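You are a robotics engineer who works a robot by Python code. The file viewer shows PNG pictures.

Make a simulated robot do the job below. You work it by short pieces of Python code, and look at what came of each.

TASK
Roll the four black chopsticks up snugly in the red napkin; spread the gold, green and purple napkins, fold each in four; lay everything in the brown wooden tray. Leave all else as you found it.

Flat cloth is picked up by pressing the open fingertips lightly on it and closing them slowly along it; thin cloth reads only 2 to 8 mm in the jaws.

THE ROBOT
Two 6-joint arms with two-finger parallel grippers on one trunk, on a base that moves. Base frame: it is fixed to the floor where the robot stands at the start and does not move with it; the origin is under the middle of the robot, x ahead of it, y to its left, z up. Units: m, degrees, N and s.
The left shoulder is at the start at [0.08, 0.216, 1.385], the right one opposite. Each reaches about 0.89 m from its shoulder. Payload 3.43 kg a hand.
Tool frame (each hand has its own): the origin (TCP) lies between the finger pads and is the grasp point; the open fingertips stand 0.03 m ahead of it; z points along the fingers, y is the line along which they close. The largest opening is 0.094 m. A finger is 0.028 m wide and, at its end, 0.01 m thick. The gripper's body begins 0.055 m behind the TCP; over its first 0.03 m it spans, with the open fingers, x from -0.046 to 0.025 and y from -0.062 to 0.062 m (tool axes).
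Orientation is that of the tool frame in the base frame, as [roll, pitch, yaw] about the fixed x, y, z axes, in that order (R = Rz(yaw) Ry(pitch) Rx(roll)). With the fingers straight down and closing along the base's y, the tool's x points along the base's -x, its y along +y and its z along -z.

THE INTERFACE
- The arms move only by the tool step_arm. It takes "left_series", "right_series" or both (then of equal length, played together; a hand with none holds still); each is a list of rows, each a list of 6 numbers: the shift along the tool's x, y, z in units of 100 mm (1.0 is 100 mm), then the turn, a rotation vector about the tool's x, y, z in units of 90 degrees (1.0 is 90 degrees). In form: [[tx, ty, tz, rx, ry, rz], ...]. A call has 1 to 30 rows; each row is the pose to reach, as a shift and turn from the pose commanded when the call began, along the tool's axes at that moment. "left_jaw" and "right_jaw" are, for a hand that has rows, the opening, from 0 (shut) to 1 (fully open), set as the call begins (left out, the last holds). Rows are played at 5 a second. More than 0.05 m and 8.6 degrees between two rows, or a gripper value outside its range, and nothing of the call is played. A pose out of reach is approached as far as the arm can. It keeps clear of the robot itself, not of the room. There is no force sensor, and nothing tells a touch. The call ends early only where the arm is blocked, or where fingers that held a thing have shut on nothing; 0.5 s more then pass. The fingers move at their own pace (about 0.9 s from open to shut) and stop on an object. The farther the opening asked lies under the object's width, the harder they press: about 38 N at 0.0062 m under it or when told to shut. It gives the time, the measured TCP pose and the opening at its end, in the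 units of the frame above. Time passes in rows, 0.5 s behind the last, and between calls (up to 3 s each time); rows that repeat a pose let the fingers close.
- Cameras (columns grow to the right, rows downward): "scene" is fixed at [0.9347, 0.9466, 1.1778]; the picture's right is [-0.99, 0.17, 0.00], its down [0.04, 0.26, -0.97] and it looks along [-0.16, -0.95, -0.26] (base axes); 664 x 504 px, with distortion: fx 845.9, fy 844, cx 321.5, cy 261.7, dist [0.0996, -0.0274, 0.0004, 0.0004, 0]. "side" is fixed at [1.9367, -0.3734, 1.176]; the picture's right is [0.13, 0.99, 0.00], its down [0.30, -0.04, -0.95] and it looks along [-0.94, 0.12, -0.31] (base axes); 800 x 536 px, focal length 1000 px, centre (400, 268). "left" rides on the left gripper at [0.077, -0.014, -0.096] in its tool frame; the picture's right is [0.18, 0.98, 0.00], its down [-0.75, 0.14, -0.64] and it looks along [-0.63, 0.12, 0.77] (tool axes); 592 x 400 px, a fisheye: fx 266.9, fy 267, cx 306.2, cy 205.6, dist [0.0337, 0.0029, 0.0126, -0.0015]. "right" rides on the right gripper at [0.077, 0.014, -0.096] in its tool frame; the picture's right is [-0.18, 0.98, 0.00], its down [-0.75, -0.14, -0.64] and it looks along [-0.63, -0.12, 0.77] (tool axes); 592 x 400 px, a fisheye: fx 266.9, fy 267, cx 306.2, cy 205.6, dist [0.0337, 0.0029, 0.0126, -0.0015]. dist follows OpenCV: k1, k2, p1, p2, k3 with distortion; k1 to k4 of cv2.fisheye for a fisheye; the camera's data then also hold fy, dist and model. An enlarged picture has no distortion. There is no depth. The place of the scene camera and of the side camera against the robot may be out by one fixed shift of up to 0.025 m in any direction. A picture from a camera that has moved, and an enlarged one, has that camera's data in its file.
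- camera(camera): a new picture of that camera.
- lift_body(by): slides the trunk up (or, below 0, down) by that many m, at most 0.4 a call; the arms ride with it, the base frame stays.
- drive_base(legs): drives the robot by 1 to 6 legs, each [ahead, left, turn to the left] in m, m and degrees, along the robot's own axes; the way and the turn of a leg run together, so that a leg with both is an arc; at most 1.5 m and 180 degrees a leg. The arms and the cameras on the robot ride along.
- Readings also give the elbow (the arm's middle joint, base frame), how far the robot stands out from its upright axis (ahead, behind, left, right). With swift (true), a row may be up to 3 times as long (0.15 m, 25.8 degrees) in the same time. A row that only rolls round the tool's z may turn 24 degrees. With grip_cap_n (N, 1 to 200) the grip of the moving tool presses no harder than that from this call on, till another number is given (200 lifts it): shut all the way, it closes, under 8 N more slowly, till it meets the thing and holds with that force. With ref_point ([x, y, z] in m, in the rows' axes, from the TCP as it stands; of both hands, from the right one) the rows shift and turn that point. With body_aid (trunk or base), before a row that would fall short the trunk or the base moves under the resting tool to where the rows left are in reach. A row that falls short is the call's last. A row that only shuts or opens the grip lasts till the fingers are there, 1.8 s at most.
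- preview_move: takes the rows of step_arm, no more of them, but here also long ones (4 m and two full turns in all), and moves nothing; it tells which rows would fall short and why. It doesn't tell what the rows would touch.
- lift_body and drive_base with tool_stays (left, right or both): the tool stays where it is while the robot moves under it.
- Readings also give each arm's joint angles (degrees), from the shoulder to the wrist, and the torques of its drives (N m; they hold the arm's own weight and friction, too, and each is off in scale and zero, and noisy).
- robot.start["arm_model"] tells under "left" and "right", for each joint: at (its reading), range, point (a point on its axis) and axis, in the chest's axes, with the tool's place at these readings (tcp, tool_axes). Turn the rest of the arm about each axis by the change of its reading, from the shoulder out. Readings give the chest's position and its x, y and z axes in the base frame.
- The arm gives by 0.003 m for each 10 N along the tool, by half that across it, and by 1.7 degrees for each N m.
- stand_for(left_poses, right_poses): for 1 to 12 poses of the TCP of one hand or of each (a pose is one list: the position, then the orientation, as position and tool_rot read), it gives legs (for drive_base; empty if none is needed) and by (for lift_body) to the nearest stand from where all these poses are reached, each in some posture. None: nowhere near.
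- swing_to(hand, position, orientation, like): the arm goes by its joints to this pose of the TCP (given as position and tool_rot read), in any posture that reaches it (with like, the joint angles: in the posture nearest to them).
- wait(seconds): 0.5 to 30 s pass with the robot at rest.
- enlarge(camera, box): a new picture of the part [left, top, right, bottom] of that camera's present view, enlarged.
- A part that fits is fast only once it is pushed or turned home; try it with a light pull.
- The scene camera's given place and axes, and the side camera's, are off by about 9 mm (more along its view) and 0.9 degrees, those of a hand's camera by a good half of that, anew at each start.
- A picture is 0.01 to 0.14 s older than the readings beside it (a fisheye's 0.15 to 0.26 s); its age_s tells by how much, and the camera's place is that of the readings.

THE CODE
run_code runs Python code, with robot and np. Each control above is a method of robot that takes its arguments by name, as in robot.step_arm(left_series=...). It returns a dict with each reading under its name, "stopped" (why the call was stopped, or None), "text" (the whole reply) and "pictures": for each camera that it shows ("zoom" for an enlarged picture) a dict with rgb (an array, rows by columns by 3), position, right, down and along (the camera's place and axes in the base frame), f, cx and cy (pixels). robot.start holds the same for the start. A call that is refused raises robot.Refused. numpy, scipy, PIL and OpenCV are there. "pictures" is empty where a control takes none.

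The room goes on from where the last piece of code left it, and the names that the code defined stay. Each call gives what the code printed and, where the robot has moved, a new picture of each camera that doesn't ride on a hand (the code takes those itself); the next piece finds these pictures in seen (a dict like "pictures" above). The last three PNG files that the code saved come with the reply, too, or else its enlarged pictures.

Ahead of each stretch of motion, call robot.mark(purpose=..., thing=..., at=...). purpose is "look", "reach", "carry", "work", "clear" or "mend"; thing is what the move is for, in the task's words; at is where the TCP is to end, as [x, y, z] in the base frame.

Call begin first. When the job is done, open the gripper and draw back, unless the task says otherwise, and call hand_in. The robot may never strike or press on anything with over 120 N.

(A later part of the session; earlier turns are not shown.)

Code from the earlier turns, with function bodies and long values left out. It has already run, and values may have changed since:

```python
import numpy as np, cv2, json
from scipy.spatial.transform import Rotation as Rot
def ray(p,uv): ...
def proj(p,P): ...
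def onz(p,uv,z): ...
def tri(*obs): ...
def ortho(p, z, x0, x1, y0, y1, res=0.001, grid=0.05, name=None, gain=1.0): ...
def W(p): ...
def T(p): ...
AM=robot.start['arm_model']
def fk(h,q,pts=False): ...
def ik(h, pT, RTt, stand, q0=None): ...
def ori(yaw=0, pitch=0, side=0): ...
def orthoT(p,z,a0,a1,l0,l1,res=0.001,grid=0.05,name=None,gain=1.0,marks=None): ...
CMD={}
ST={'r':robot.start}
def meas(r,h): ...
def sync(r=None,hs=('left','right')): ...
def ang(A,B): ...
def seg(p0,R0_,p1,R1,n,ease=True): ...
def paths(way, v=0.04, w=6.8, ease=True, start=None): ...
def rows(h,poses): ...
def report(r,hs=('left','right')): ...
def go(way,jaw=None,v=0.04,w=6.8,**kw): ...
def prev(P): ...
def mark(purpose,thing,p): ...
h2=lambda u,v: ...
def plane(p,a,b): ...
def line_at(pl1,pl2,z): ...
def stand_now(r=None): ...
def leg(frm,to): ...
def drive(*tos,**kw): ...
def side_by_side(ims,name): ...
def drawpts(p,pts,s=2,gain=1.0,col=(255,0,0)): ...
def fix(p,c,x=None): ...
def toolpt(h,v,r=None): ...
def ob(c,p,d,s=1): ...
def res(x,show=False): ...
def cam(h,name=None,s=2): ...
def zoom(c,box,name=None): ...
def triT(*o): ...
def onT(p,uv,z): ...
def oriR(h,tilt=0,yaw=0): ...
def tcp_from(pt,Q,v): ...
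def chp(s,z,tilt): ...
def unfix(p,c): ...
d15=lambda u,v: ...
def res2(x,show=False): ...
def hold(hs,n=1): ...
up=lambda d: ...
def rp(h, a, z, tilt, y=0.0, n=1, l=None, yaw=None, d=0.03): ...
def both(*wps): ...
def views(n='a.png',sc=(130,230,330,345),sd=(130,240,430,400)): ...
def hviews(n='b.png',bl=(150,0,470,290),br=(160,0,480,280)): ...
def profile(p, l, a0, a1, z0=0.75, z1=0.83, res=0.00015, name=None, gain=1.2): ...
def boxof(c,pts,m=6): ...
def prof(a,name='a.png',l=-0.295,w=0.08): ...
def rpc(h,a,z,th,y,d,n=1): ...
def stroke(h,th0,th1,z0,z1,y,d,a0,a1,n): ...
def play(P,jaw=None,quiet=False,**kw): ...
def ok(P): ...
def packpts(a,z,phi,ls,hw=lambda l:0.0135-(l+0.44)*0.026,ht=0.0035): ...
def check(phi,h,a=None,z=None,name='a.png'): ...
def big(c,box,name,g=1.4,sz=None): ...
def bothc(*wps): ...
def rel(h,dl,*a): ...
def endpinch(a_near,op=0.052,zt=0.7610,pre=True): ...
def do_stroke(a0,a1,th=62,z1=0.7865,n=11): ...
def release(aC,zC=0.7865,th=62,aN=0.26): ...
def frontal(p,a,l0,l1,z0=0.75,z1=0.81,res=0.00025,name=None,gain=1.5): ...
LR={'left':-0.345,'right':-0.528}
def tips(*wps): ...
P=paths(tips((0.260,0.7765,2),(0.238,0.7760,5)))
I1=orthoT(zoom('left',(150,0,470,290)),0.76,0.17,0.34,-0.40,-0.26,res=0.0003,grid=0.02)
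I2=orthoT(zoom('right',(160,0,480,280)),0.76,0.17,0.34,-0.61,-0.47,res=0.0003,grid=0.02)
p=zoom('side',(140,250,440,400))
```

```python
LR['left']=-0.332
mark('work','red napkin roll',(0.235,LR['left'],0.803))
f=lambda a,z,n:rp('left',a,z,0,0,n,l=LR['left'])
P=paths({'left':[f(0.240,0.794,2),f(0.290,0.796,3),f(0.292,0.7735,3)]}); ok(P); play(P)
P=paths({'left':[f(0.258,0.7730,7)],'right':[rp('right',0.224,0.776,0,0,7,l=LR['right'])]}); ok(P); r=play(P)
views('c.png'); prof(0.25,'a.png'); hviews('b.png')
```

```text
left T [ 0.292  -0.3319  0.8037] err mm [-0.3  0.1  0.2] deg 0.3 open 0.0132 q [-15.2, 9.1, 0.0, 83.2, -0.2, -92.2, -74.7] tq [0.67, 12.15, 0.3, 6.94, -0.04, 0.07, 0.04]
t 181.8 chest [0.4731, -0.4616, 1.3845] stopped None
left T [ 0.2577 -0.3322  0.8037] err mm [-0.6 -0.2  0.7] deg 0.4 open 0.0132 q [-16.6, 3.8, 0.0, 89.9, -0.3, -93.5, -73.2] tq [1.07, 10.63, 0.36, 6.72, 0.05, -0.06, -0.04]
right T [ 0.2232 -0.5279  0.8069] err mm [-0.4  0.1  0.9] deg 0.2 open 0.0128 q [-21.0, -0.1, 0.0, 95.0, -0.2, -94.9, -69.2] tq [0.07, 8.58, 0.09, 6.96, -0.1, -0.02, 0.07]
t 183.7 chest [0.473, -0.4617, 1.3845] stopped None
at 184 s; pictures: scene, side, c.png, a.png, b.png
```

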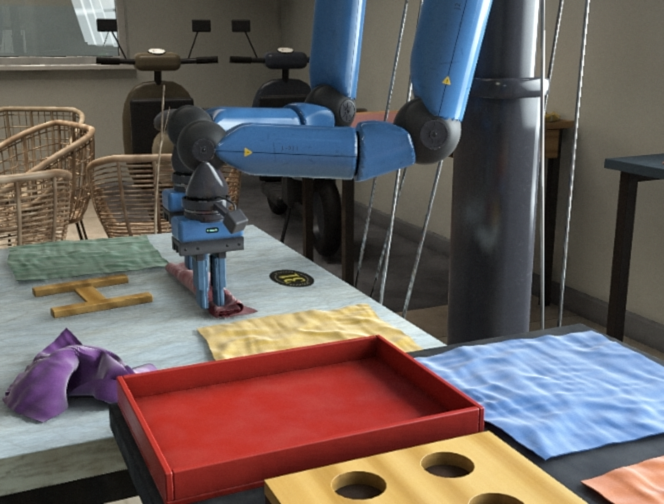

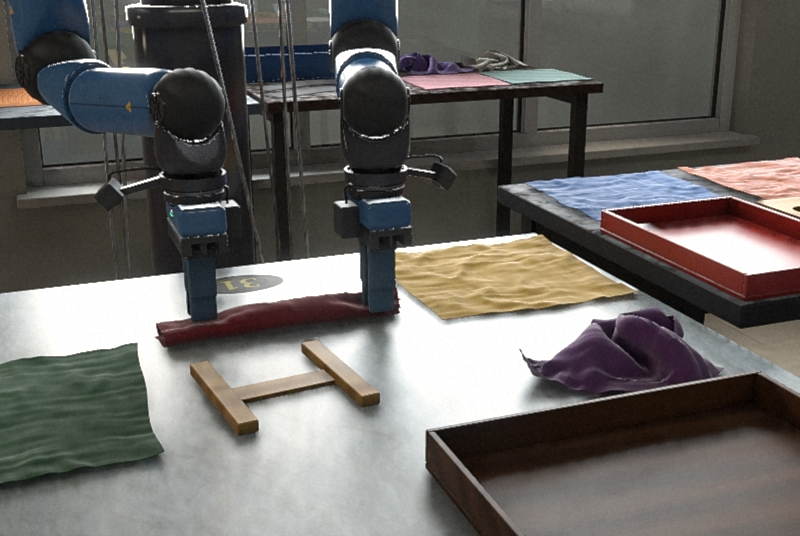

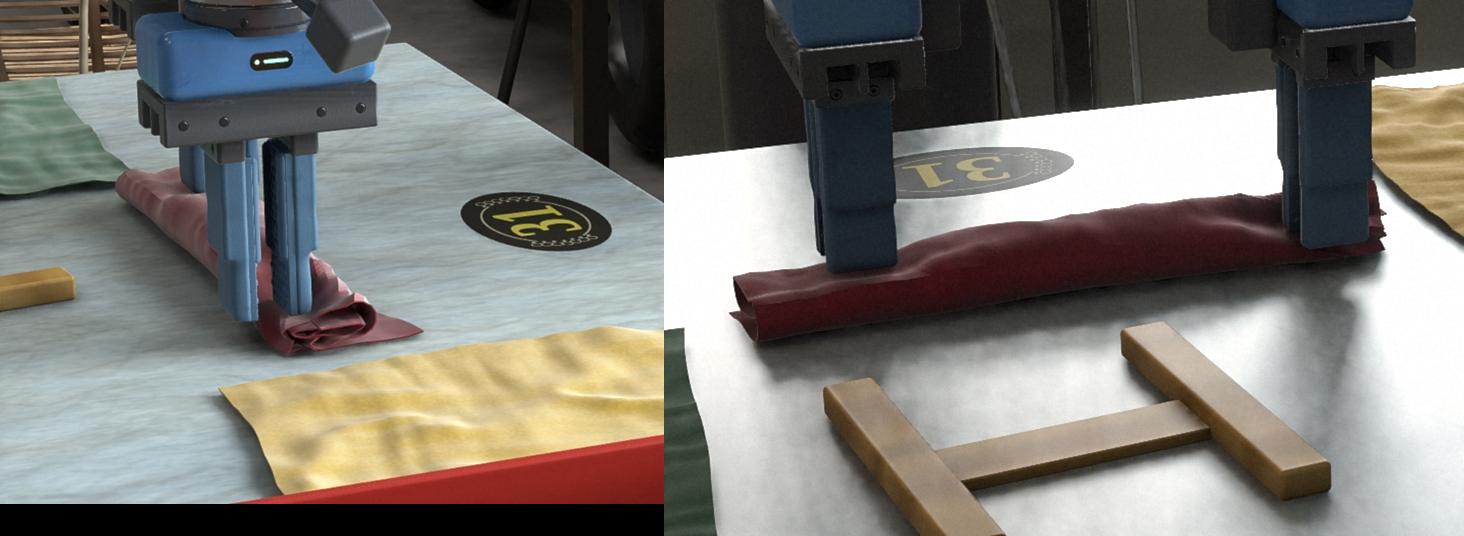

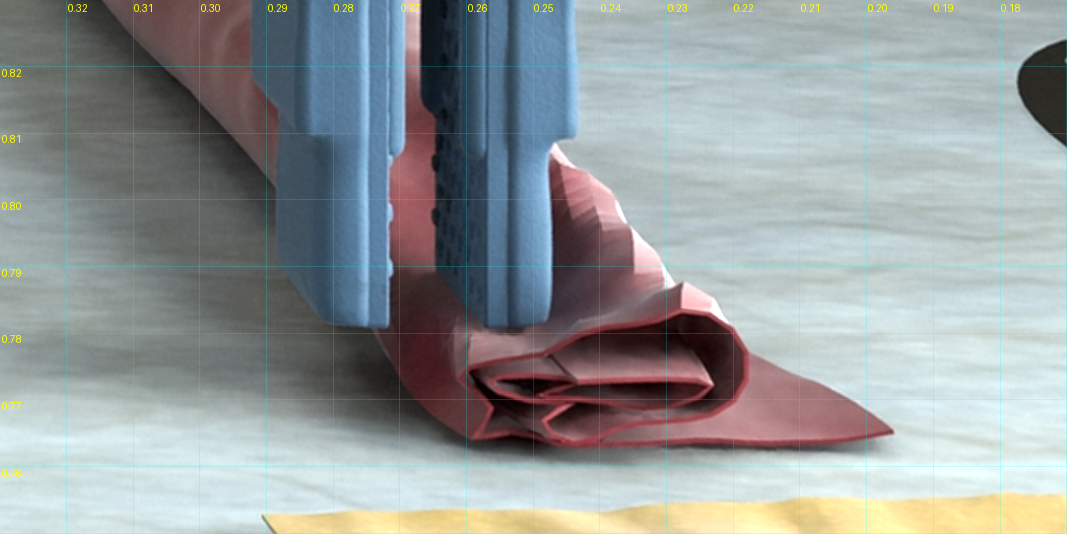

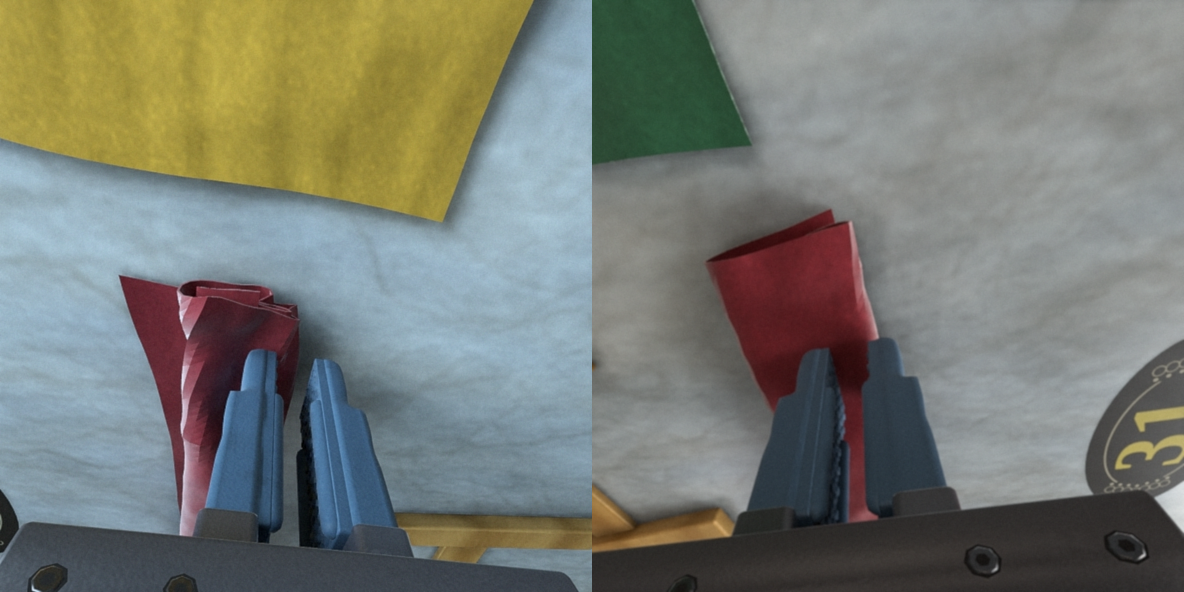

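```python
s1=big('side',(480,160,800,340),'a.png',1.2); s2=big('scene',(90,290,520,504),'b.png',1.1); s3=big('side',(400,290,800,536),'c.png',1.5)
for s in (s1,s2,s3): print(s['rgb'].shape)
print({k:v for k,v in ST['r'].items() if k not in('text','pictures')})
```

```text
(536, 800, 3)
(504, 664, 3)
(536, 800, 3)
{'stopped': None, 'clock': 183.7, 'left_position': [0.8827, -0.2574, 0.8037], 'left_tool_rot': [179.7, -0.2, 103.1], 'left_opening': 0.0132, 'left_joint angles': [-16.6, 3.8, 0.0, 89.9, -0.3, -93.5, -73.2], 'left_joint torques': [1.07, 10.63, 0.36, 6.72, 0.05, -0.06, -0.04], 'left_elbow': [0.563, -0.238, 1.025], 'right_position': [0.8945, -0.4558, 0.8069], 'right_tool_rot': [180.0, -0.2, -76.8], 'right_opening': 0.0128, 'right_joint angles': [-21.0, -0.1, 0.0, 95.0, -0.2, -94.9, -69.2], 'right_joint torques': [0.07, 8.58, 0.09, 6.96, -0.1, -0.02, 0.07], 'right_elbow': [0.629, -0.634, 1.022], "left joints allow a turn about the tool's z of": [90.0, -240.0], "right joints allow a turn about the tool's z of": [240.0, -100.0], 'trunk travel left (down, up)': [-0.716, 0.124], 'robot x, y, heading': [0.4772, -0.4629, 12.9], 'stands out': [0.49, 0.39, 0.35, 0.36], 'chest position': [0.473, -0.4617, 1.3845], 'chest axes': [[0.9747, 0.2234, -0.0001], [-0.2234, 0.9747, 0.0], [0.0001, 0.0, 1.0]]}
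at 184 s; pictures: a.png, b.png, c.png
```

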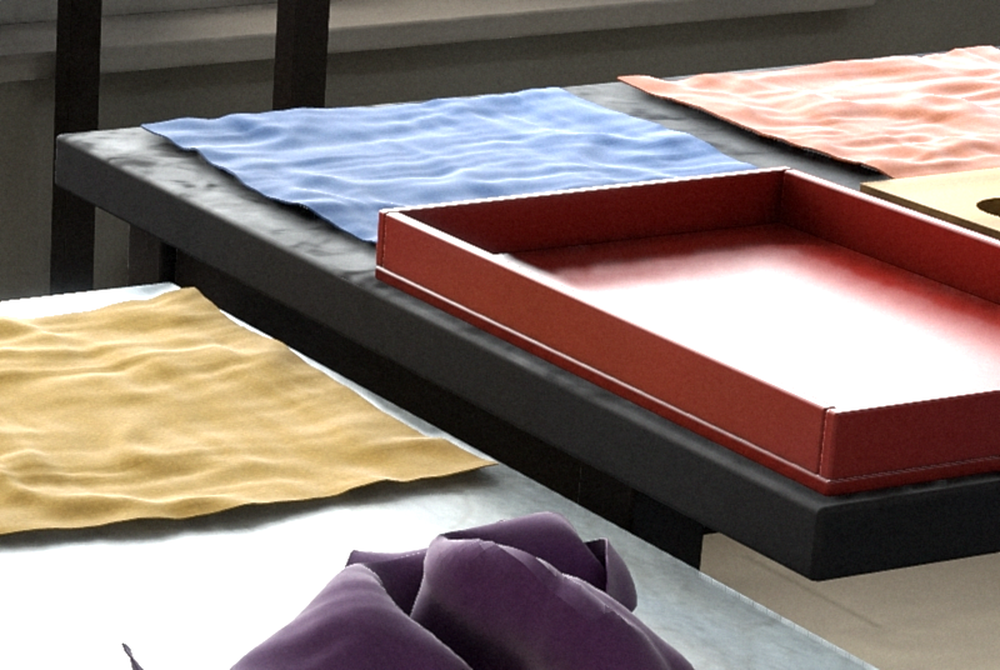

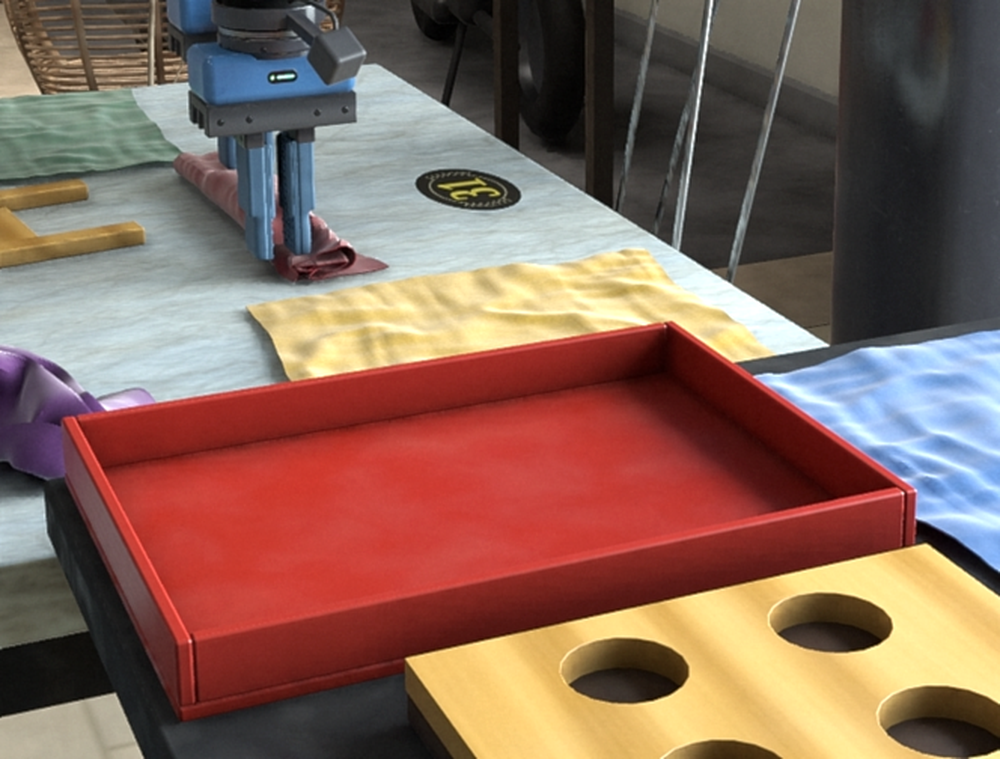

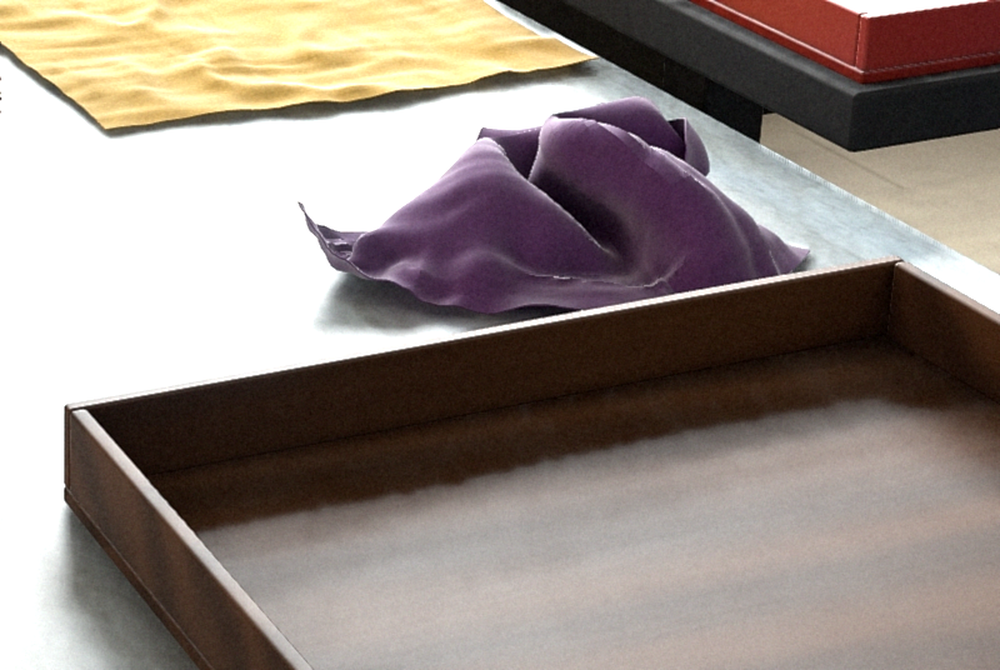

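```python
k1=lambda u,v:(u*0.8,v*0.8); k2=lambda u,v:(u*0.664,v*0.664)
print('red tray near-right top',triT((s1,k1(378,210)),(s2,k2(668,322))))
print('red tray far-right top',triT((s1,k1(826,408)),(s2,k2(63,418))))
print('red tray near-left top',triT((s1,k1(788,168)),(s2,k2(913,488))))
print('dark far-right top',triT((s1,k1(815,510)),(s2,k2(45,482))))
for z in (0.80,0.81): print(z,onT(s1,[k1(57,137),k1(815,510)],z))
print('gold corners',onT(s1,[k1(195,288),k1(495,464)],0.761), onT(s3,[k1(107,129),k1(597,58)],0.761), onT(s2,[k2(247,306),k2(645,249)],0.761))
print('table left edge',onT(s1,[k1(178,283),k1(700,570),k1(868,668)],0.758))
print('brown tray',onT(s3,[k1(66,405),k1(900,257),k1(1000,305),k1(312,668)],0.795), onT(s3,[k1(66,502),k1(198,668)],0.758))
print('purple',onT(s3,[k1(808,250),k1(490,313)],0.762))
```

```text
red tray near-right top (array([0.1637, 0.022 , 0.8306]), [0.001, 0.001])
red tray far-right top (array([0.4571, 0.0187, 0.8312]), [0.0018, 0.0018])
red tray near-left top (array([0.1662, 0.2344, 0.8314]), [0.0003, 0.0003])
dark far-right top (array([0.4659, 0.0106, 0.7985]), [0.001, 0.001])
0.8 [[-0.1273  0.0144  0.8   ]
 [ 0.4669  0.0089  0.8   ]]
0.81 [[-0.0896 -0.0047  0.81  ]
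 [ 0.4887 -0.01    0.81  ]]
gold corners [[ 0.0269  0.0115  0.761 ]
 [ 0.2926 -0.0002  0.761 ]] [[ 0.2936 -0.2652  0.761 ]
 [ 0.2925  0.0004  0.761 ]] [[ 0.2955 -0.2725  0.761 ]
 [ 0.0267 -0.2704  0.761 ]]
table left edge [[0.0071 0.0133 0.758 ]
 [0.4118 0.0077 0.758 ]
 [0.5075 0.0031 0.758 ]]
brown tray [[ 0.6005 -0.4136  0.795 ]
 [ 0.6041 -0.0801  0.795 ]
 [ 0.6508 -0.0756  0.795 ]
 [ 0.7652 -0.4107  0.795 ]] [[ 0.5984 -0.4125  0.758 ]
 [ 0.7028 -0.4138  0.758 ]]
purple [[ 0.526  -0.0562  0.762 ]
 [ 0.5304 -0.2081  0.762 ]]
at 184 s; pictures: none, as the robot has not moved
```

```python
def ride(p,Q,frm,to):
    # the pose at stand `frm` that becomes (p,Q) once the robot stands at `to`
    Rz=Rot.from_euler('z',frm[2]-to[2],degrees=True).as_matrix()
    return Rz@(np.asarray(p,float)-np.array([to[0],to[1],0]))+np.array([frm[0],frm[1],0]), Rz@Q
S1=(-0.195,-0.375,12.0); s0=stand_now()
gl=((0.39,-0.19,0.94),oriR('left',22,0)); gr=((0.38,-0.37,0.92),oriR('right',22,20))
for h,g in(('left',gl),('right',gr)): print(ik(h,g[0],g[1],S1+(1.3845,)))
mark('clear','red napkin roll',ride(*gl,s0,S1)[0])
way={h:[(CMD[h][0]+np.array([0,0,0.035]),CMD[h][1],2),ride(*g,s0,S1)] for h,g in(('left',gl),('right',gr))}
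P=paths(way); ok(P); play(P,{'left':0.05,'right':0.05})
mark('reach','purple napkin',gl[0])
r=drive(S1); report(r,('left','right'))
pl=cam('left','a.png'); pr=cam('right','b.png'); views('c.png')
```

```text
(array([-17.112 ,  21.1013,  88.2058,  -1.9161, -87.4017, -85.1739]), 4.0246602654028633e-10, array([ 0.0025, -0.1622,  1.06  ]))
(array([-12.4861,  11.1677,  98.8097,  -1.674 , -88.0491, -85.783 ]), 2.4666444405741394e-13, array([ 0.0248, -0.5252,  1.0363]))
left T [ 0.4267 -0.3835  0.9408] err mm [-0.1  0.6  0.8] deg 0.1 open 0.0504 q [-17.2, 21.7, 0.0, 87.4, -1.9, -87.1, -85.1] tq [-0.09, 16.71, 0.31, 6.91, -0.09, 0.57, 0.04]
right T [ 0.3781 -0.5577  0.921 ] err mm [ 0. -0.  1.] deg 0.3 open 0.05 q [-12.1, 11.8, 0.0, 98.3, -1.6, -88.2, -85.9] tq [-0.36, 12.48, 0.17, 7.69, -0.23, 0.63, 0.1]
t 185.9 chest [0.4727, -0.4614, 1.3845] stopped None
legs [[-0.004  0.064 12.5  ]] stand [-0.1965 -0.3738 12.2     1.3845] stopped None
left T [ 0.3896 -0.1871  0.9402] err mm [0. 0. 0.] deg 0.0 open 0.0504 q [-17.2, 21.7, 0.0, 87.4, -1.9, -87.1, -85.1] tq [0.37, 16.86, 0.31, 7.32, -0.04, 0.52, 0.02]
right T [ 0.3801 -0.3673  0.9209] err mm [0. 0. 0.] deg 0.0 open 0.05 q [-12.1, 11.7, 0.0, 98.3, -1.7, -88.2, -85.8] tq [0.35, 13.19, -0.04, 7.31, -0.19, 0.49, 0.07]
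t 187.7 chest [0.4477, -0.402, 1.3845] stopped None
at 188 s; pictures: scene, side, a.png, b.png, c.png
```

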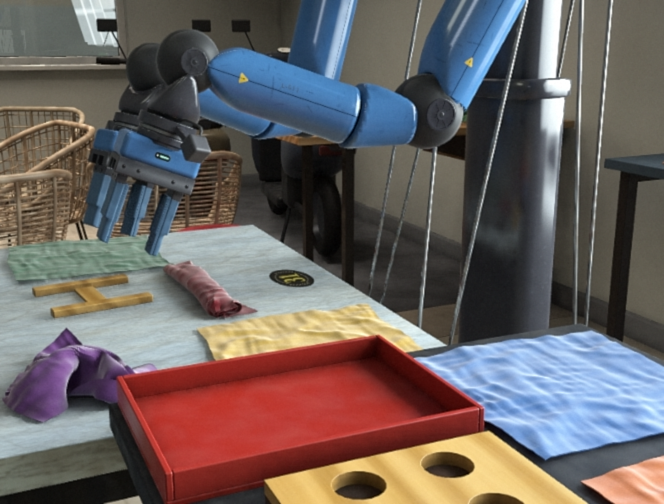

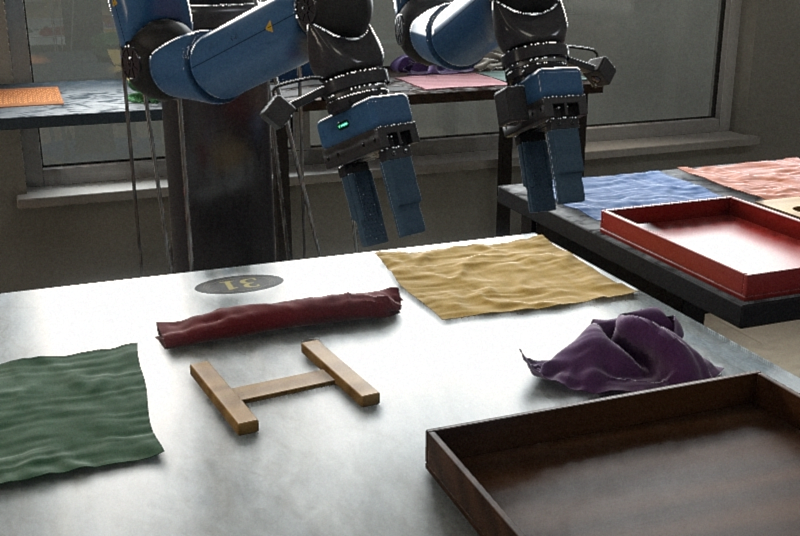

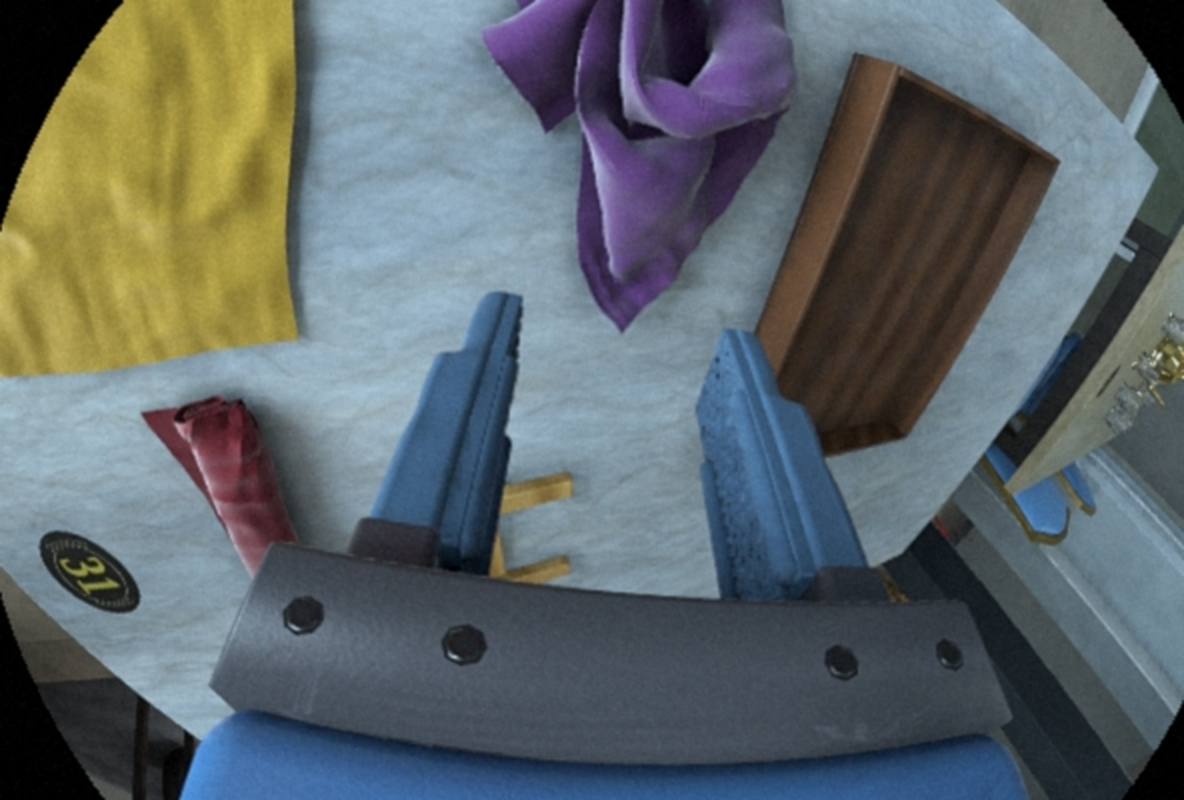

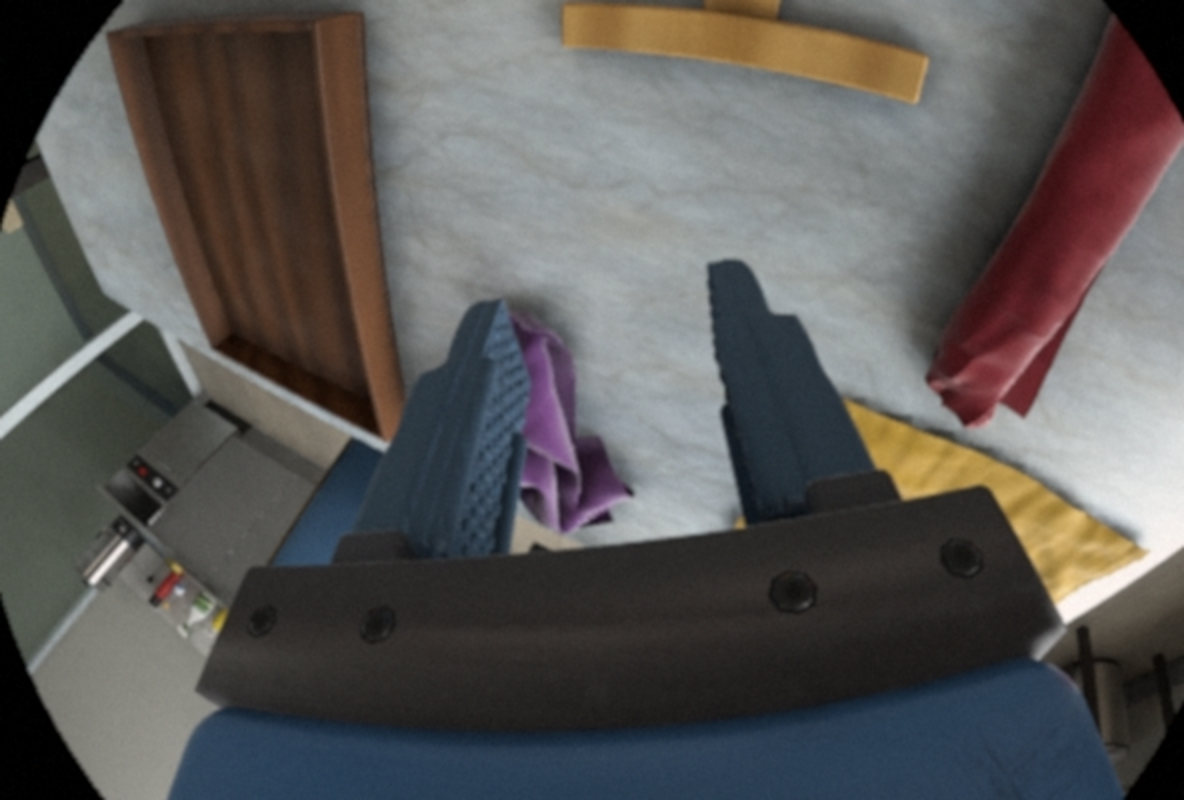

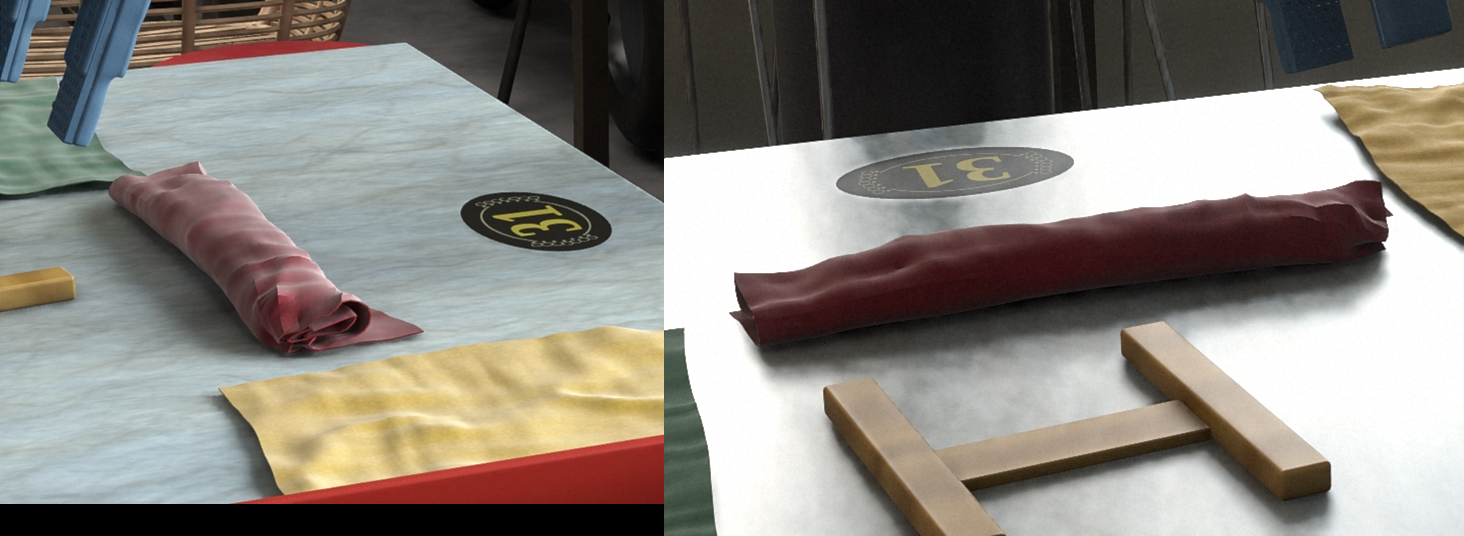

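```python
print('tray L',onT(pl,[h2(857,55),h2(1060,162),h2(907,437)],0.795))
print('tray R',onT(pr,[h2(318,17),h2(108,33),h2(212,347),h2(377,432)],0.795))
print(triT((pl,h2(1060,162)),(pr,h2(212,347))),triT((pl,h2(907,437)),(pr,h2(108,33))))
z1=big('left',(225,0,415,175),'a.png',1.5); z2=big('scene',(0,320,170,430),'b.png',1.3); z3=big('side',(505,295,735,410),'c.png',2.0)
```

```text
tray L [[ 0.5706 -0.0844  0.795 ]
 [ 0.8707 -0.0829  0.795 ]
 [ 0.8621 -0.4131  0.795 ]]
tray R [[ 0.5976 -0.4178  0.795 ]
 [ 0.8575 -0.4176  0.795 ]
 [ 0.8653 -0.0886  0.795 ]
 [ 0.614  -0.0912  0.795 ]]
(array([ 0.8738, -0.0827,  0.7926]), [0.001, 0.001]) (array([ 0.8684, -0.417 ,  0.7914]), [0.0008, 0.0008])
at 188 s; pictures: a.png, b.png, c.png
```

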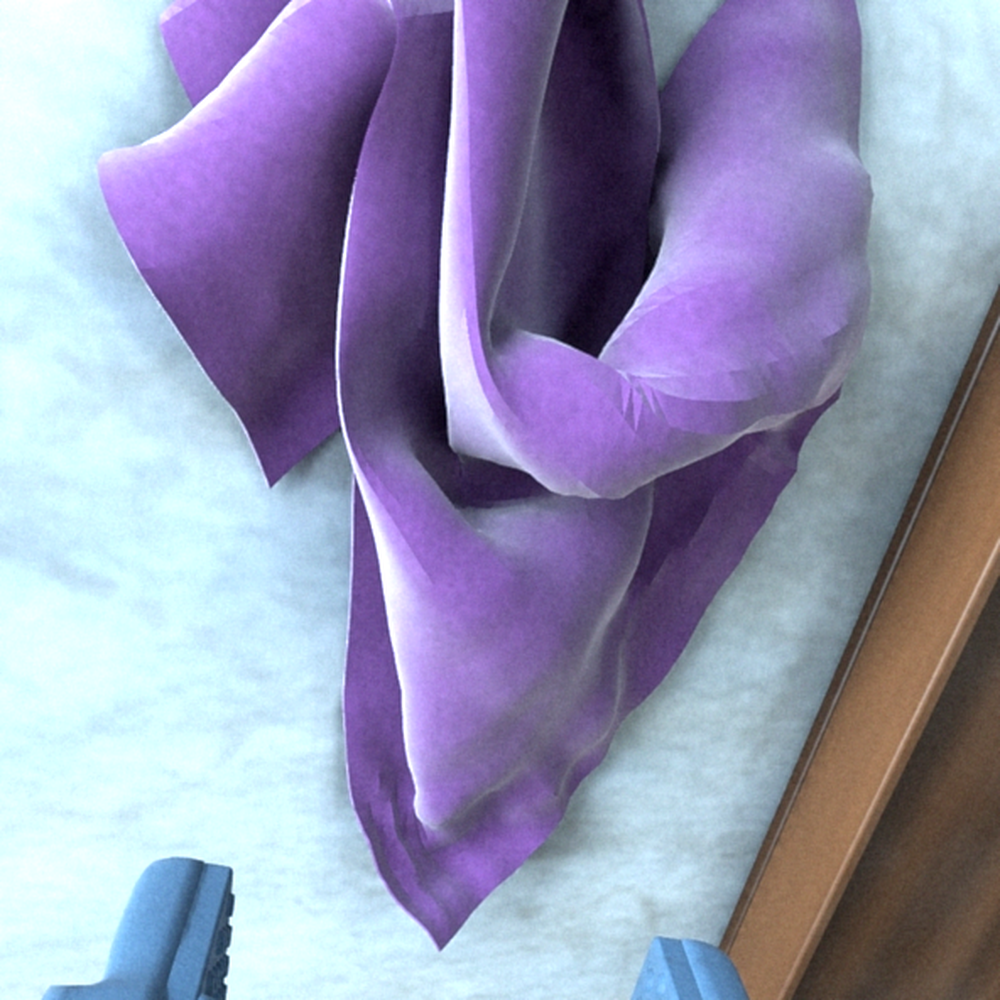

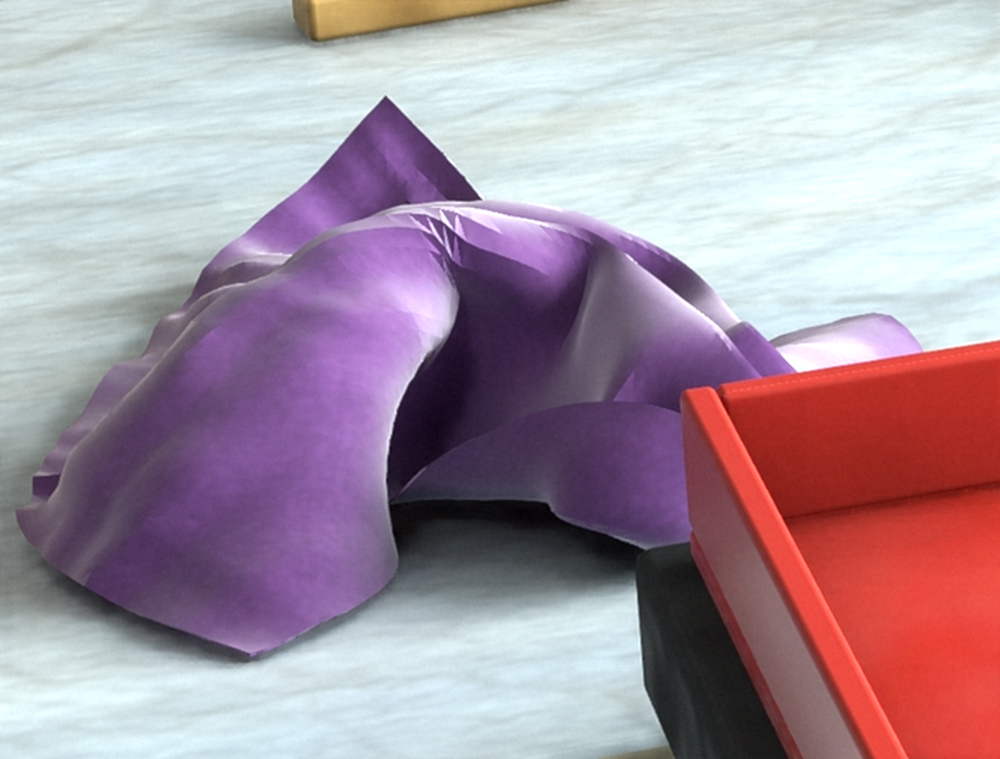

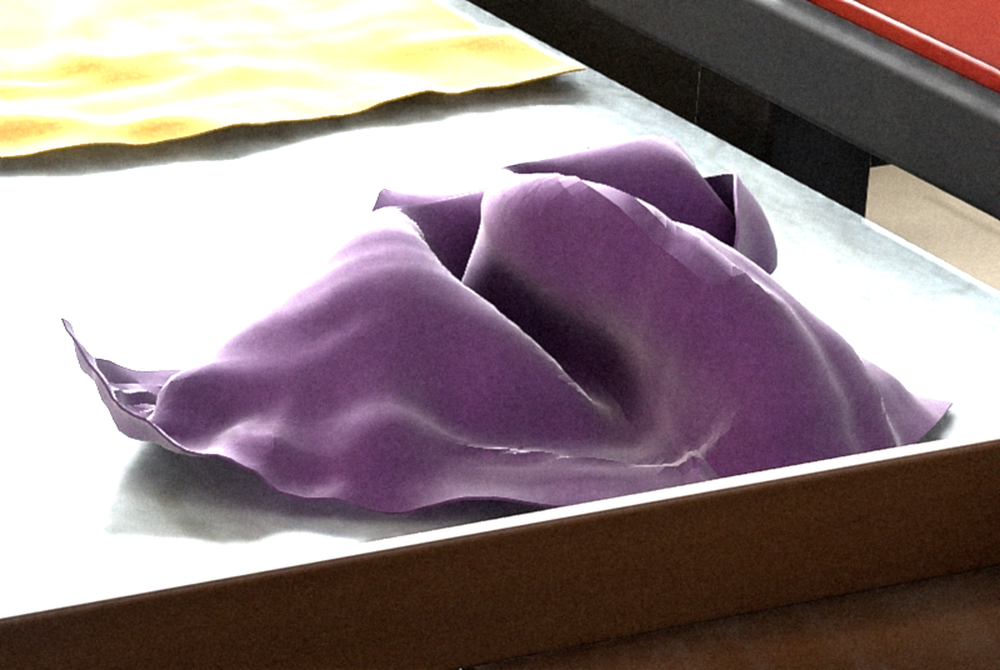

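```python
kz1=lambda u,v:(u*z1['rgb'].shape[1]/1000,)*1+(v*z1['rgb'].shape[1]/1000,)
kz2=lambda u,v:(u*0.664,v*0.664); kz3=lambda u,v:(u*0.8,v*0.8)
print('A',triT((z1,kz1(442,950)),(z2,kz2(386,96)),(z3,kz3(64,319))))
print('B',triT((z2,kz2(252,657)),(z3,kz3(952,402))))
print('hump near C',triT((z1,kz1(100,160)),(z3,kz3(385,190))))
print('C',onT(z1,[kz1(272,487)],0.763))
print('B edges',onT(z2,[kz2(85,585),kz2(17,512),kz2(345,615),kz2(397,565)],0.763), onT(z2,[kz2(397,565),kz2(388,430)],0.775))
print('A flap',triT((z1,kz1(355,810)),(z3,kz3(100,360))), triT((z1,kz1(560,815)),(z3,kz3(150,440))), triT((z1,kz1(420,815)),(z3,kz3(170,378))))
I=orthoT(pl,0.78,0.30,0.62,-0.34,0.0,res=0.0004,grid=0.02,name='a.png',gain=1.3)
```

```text
A (array([ 0.4711, -0.2604,  0.793 ]), [0.0001, 0.0001, 0.0001])
B (array([ 0.5257, -0.0548,  0.7615]), [0.0003, 0.0003])
hump near C (array([ 0.3828, -0.1163,  0.7725]), [0.0038, 0.0038])
C [[ 0.4223 -0.1603  0.763 ]]
B edges [[ 0.5508 -0.0951  0.763 ]
 [ 0.5597 -0.1348  0.763 ]
 [ 0.5085 -0.0619  0.763 ]
 [ 0.4967 -0.08    0.763 ]] [[ 0.4996 -0.053   0.775 ]
 [ 0.4923 -0.1166  0.775 ]]
A flap (array([ 0.4486, -0.2344,  0.769 ]), [0.0033, 0.0033]) (array([ 0.5049, -0.2422,  0.7725]), [0.0121, 0.0121]) (array([ 0.4676, -0.2308,  0.7724]), [0.0005, 0.0005])
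at 188 s; pictures: a.png
```

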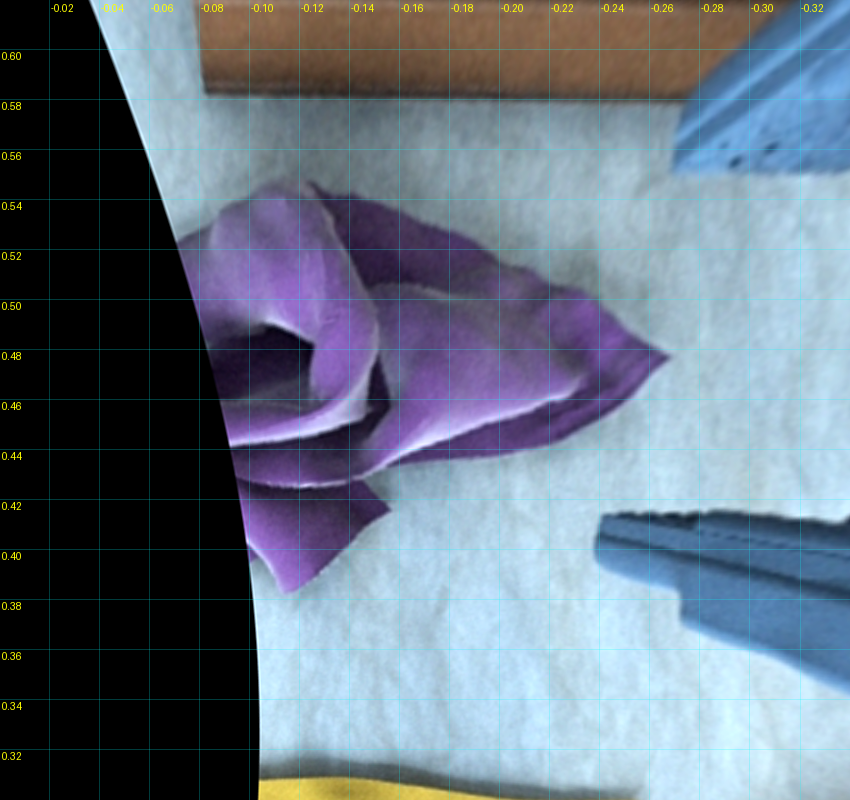

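```python
np.set_printoptions(precision=3,suppress=True,linewidth=150)
st=stand_now()
def tp(pt,Q,d=0.03): return tcp_from(pt,Q,(0,0,d))
def chk(h,pt,Q,cz,stand=None,q0=None):
    s=(stand or st)[:3]+(cz,)
    q,e,el=ik(h,tp(pt,Q),Q,s,q0); return np.round(q,0),round(e,1),el.round(2)
for cz in (1.385,1.30,1.22,1.15):
    print('cz',cz)
    for t in (10,15,20,25,30): print('  B',t,*chk('left',(0.528,-0.072,0.764),ori(0,t),cz))
    print('  A',*chk('right',(0.471,-0.243,0.772),ori(0,18,15),cz))
    print('  hangL',*chk('left',(0.60,-0.04,1.04),oriR('left',55),cz)); print('  hangR',*chk('right',(0.60,-0.28,1.04),oriR('right',55),cz))
    print('  endL',*chk('left',(0.33,-0.04,0.77),oriR('left',35),cz)); print('  endR',*chk('right',(0.33,-0.28,0.77),oriR('right',35),cz))
    print('  goldL',*chk('left',(0.066,-0.02,0.765),oriR('left',0),cz)); print('  goldR',*chk('right',(0.066,-0.25,0.765),oriR('right',0),cz))
print(AM['left']['range'])
```

```text
cz 1.385
  B 10 [ -6.  51.  12.   1. -44.  -7.] 64.4 [ 0.14 -0.11  1.19]
  B 15 [ -6.  51.  12.   2. -41.  -8.] 54.0 [ 0.14 -0.11  1.18]
  B 20 [ -5.  50.  12.   3. -37.  -9.] 44.3 [ 0.13 -0.11  1.18]
  B 25 [ -5.  49.  12.   5. -32. -10.] 35.7 [ 0.13 -0.11  1.17]
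  B 30 [ -5.  48.  12.   7. -28. -12.] 28.2 [ 0.13 -0.11  1.17]
  A [-17.  38.  34.   5. -49.  30.] 0.0 [ 0.15 -0.44  1.12]
  hangL [  -2.   41.   63.   11.  -50. -103.] 0.0 [ 0.1  -0.1   1.13]
  hangR [-19.  37.  71. -29. -60. -55.] 0.0 [ 0.14 -0.44  1.12]
  endL [   4.    4.   81.   12.  -52. -111.] 0.0 [-0.11 -0.13  1.03]
  endR [-35.   7.  77. -28. -62. -35.] 0.0 [-0.02 -0.51  1.03]
  goldL [  17.  -15.  107.   -0.  -92. -119.] 0.0 [-0.21 -0.17  1.03]
  goldR [-54.  -1.  94.   0. -93. -24.] 0.0 [-0.06 -0.54  1.02]
cz 1.3
  B 10 [ -6.  58.  12.   1. -56.  -7.] 30.3 [ 0.16 -0.11  1.14]
  B 15 [ -6.  58.  12.   2. -52.  -8.] 18.3 [ 0.16 -0.11  1.14]
  B 20 [ -5.  57.  12.   3. -48.  -8.] 6.8 [ 0.16 -0.11  1.13]
  B 25 [ -5.  49.  26.   4. -51.  -9.] 0.0 [ 0.13 -0.11  1.09]
  B 30 [ -5.  43.  37.   5. -50.  -9.] 0.0 [ 0.11 -0.11  1.06]
  A [-17.  32.  60.   4. -69.  31.] 0.0 [ 0.12 -0.46  1.01]
  hangL [  -2.   44.   72.   10.  -62. -101.] 0.0 [ 0.11 -0.09  1.07]
  hangR [-19.  41.  79. -26. -71. -62.] 0.0 [ 0.15 -0.43  1.05]
  endL [   4.    3.   98.   10.  -67. -108.] 0.0 [-0.11 -0.13  0.94]
  endR [-35.   6.  94. -26. -76. -42.] 0.0 [-0.02 -0.51  0.94]
  goldL [  17.  -14.  121.   -0. -108. -119.] 0.0 [-0.21 -0.17  0.94]
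  goldR [ -54.   -1.  109.    0. -108.  -24.] 0.0 [-0.06 -0.54  0.94]
cz 1.22
  B 10 [ -6.  65.  12.   1. -66.  -7.] 6.8 [ 0.18 -0.11  1.1 ]
  B 15 [ -5.  56.  30.   2. -71.  -7.] 0.0 [ 0.15 -0.11  1.05]
  B 20 [ -5.  49.  43.   2. -72.  -7.] 0.0 [ 0.13 -0.11  1.01]
  B 25 [ -5.  44.  51.   3. -70.  -8.] 0.0 [ 0.11 -0.11  0.98]
  B 30 [ -5.  40.  57.   4. -67.  -8.] 0.0 [ 0.09 -0.11  0.96]
  A [-17.  33.  74.   4. -83.  32.] 0.0 [ 0.12 -0.46  0.93]
  hangL [ -2.  50.  76.   9. -72. -99.] 0.0 [ 0.13 -0.09  1.02]
  hangR [-19.  47.  82. -25. -80. -66.] 0.0 [ 0.18 -0.42  1.  ]
  endL [   4.    5.  109.    9.  -81. -105.] 0.0 [-0.1  -0.13  0.86]
  endR [-35.   8. 106. -25. -89. -48.] 0.0 [-0.01 -0.5   0.87]
  goldL [  17.  -14.  134.   -0. -115. -119.] 21.8 [-0.21 -0.17  0.86]
  goldR [ -54.   -0.  121.    0. -115.  -24.] 22.7 [-0.06 -0.53  0.86]
cz 1.15
  B 10 [ -6.  62.  33.   1. -84.  -7.] 0.0 [ 0.17 -0.11  1.01]
  B 15 [ -5.  55.  46.   2. -85.  -7.] 0.0 [ 0.15 -0.11  0.97]
  B 20 [ -5.  49.  55.   2. -84.  -7.] 0.0 [ 0.13 -0.11  0.94]
  B 25 [ -5.  45.  62.   3. -82.  -7.] 0.0 [ 0.12 -0.11  0.92]
  B 30 [ -5.  41.  67.   4. -79.  -7.] 0.0 [ 0.1  -0.11  0.9 ]
  A [-17.  36.  81.   4. -94.  33.] 0.0 [ 0.14 -0.45  0.88]
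  hangL [ -2.  57.  76.   9. -79. -98.] 0.0 [ 0.15 -0.09  0.98]
  hangR [-19.  54.  83. -25. -86. -69.] 0.0 [ 0.2  -0.41  0.97]
  endL [   4.   10.  117.    9.  -93. -103.] 0.0 [-0.07 -0.12  0.8 ]
  endR [ -35.   13.  114.  -25. -100.  -53.] 0.0 [ 0.01 -0.48  0.8 ]
  goldL [  17.  -16.  145.   -0. -115. -119.] 58.4 [-0.22 -0.18  0.79]
  goldR [ -54.   -1.  131.    0. -115.  -24.] 60.4 [-0.06 -0.54  0.79]
[[-107.0, 107.0], [-66.0, 124.0], [0.0, 0.0], [2.0, 147.0], [-164.0, 164.0], [-115.0, 115.0], [-172.0, 172.0]]
at 188 s; pictures: none, as the robot has not moved
```

```python
QA=ori(0,18,15); QB=ori(0,17,0); pA=np.array([0.473,-0.243,0.772]); pB=np.array([0.536,-0.079,0.7632])
mark('reach','purple napkin',tp(pB,QB))
r=robot.lift_body(by=-0.165,tool_stays='both'); ST['r']=r; sync(r); print(r['stopped'],stand_now())
pre={'left':(tp(pB,QB,0.03+0.075),QB),'right':(tp(pA,QA,0.03+0.06),QA)}
P=paths({h:[pre[h]] for h in pre},w=7.5); 
print('min tip z',[min((p+Q[:,2]*0.03)[2] for p,Q in P[h]) for h in P],len(P['left']))
ok(P); play(P,{'left':0.046,'right':0.042})
pl=cam('left'); pr=cam('right'); zl,zr=hviews('a.png',(170,20,450,300),(170,20,450,300)); views('c.png',(0,230,230,430),(440,210,800,430))
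```

```text
None (np.float64(-0.19628718778062604), np.float64(-0.37430086817047764), 12.200000000000001, 1.2195)
min tip z [np.float64(0.8349228566972277), np.float64(0.827119003081)] 16
Traceback (most recent call last):
  File "code84", line 7, in <module>
    ok(P); play(P,{'left':0.046,'right':0.042})
           ~~~~^^^^^^^^^^^^^^^^^^^^^^^^^^^^^^^^
  File "code37", line 11, in play
    r=robot.step_arm(**a); ST['r']=r
Refused: row 7 steps farther than a row can; nothing moved
at 191 s; pictures: scene, side
```

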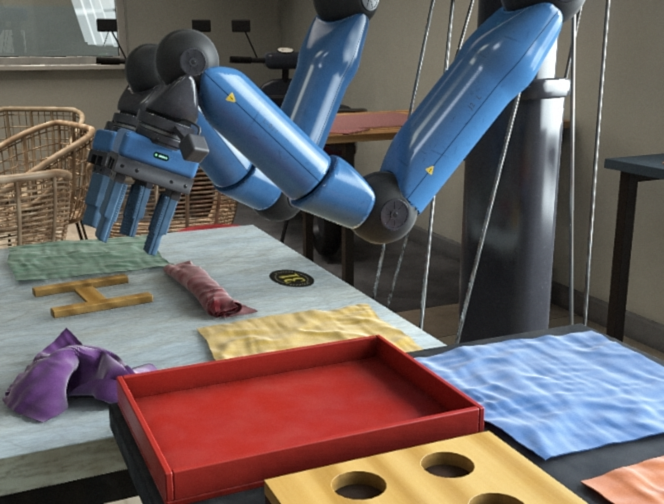

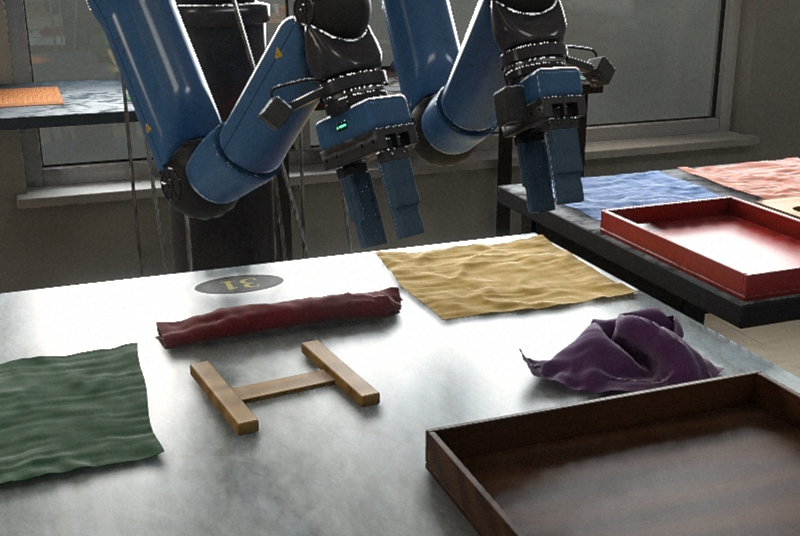

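```python
P=paths({h:[pre[h]] for h in pre})
ok(P); play(P,{'left':0.046,'right':0.042})
pl=cam('left'); pr=cam('right'); zl,zr=hviews('a.png',(170,20,450,300),(170,20,450,300)); views('c.png',(0,230,230,430),(440,210,800,430))
```

```text
left T [ 0.505 -0.079  0.864] err mm [-0.7  0.2 -0. ] deg 0.2 open 0.0464 q [-5.9, 49.0, 0.0, 56.8, 1.7, -88.7, -6.1] tq [0.46, 23.79, 0.43, 7.12, 0.02, 0.36, -0.01]
right T [ 0.445 -0.265  0.855] err mm [-0.1  0.5 -0.2] deg 0.5 open 0.042 q [-16.8, 31.5, 0.0, 85.8, 3.7, -93.9, 32.2] tq [0.26, 18.45, 0.03, 7.38, -0.01, 0.52, 0.03]
t 195.0 chest [0.4486, -0.4028, 1.2195] stopped None
at 195 s; pictures: scene, side, a.png, c.png
```

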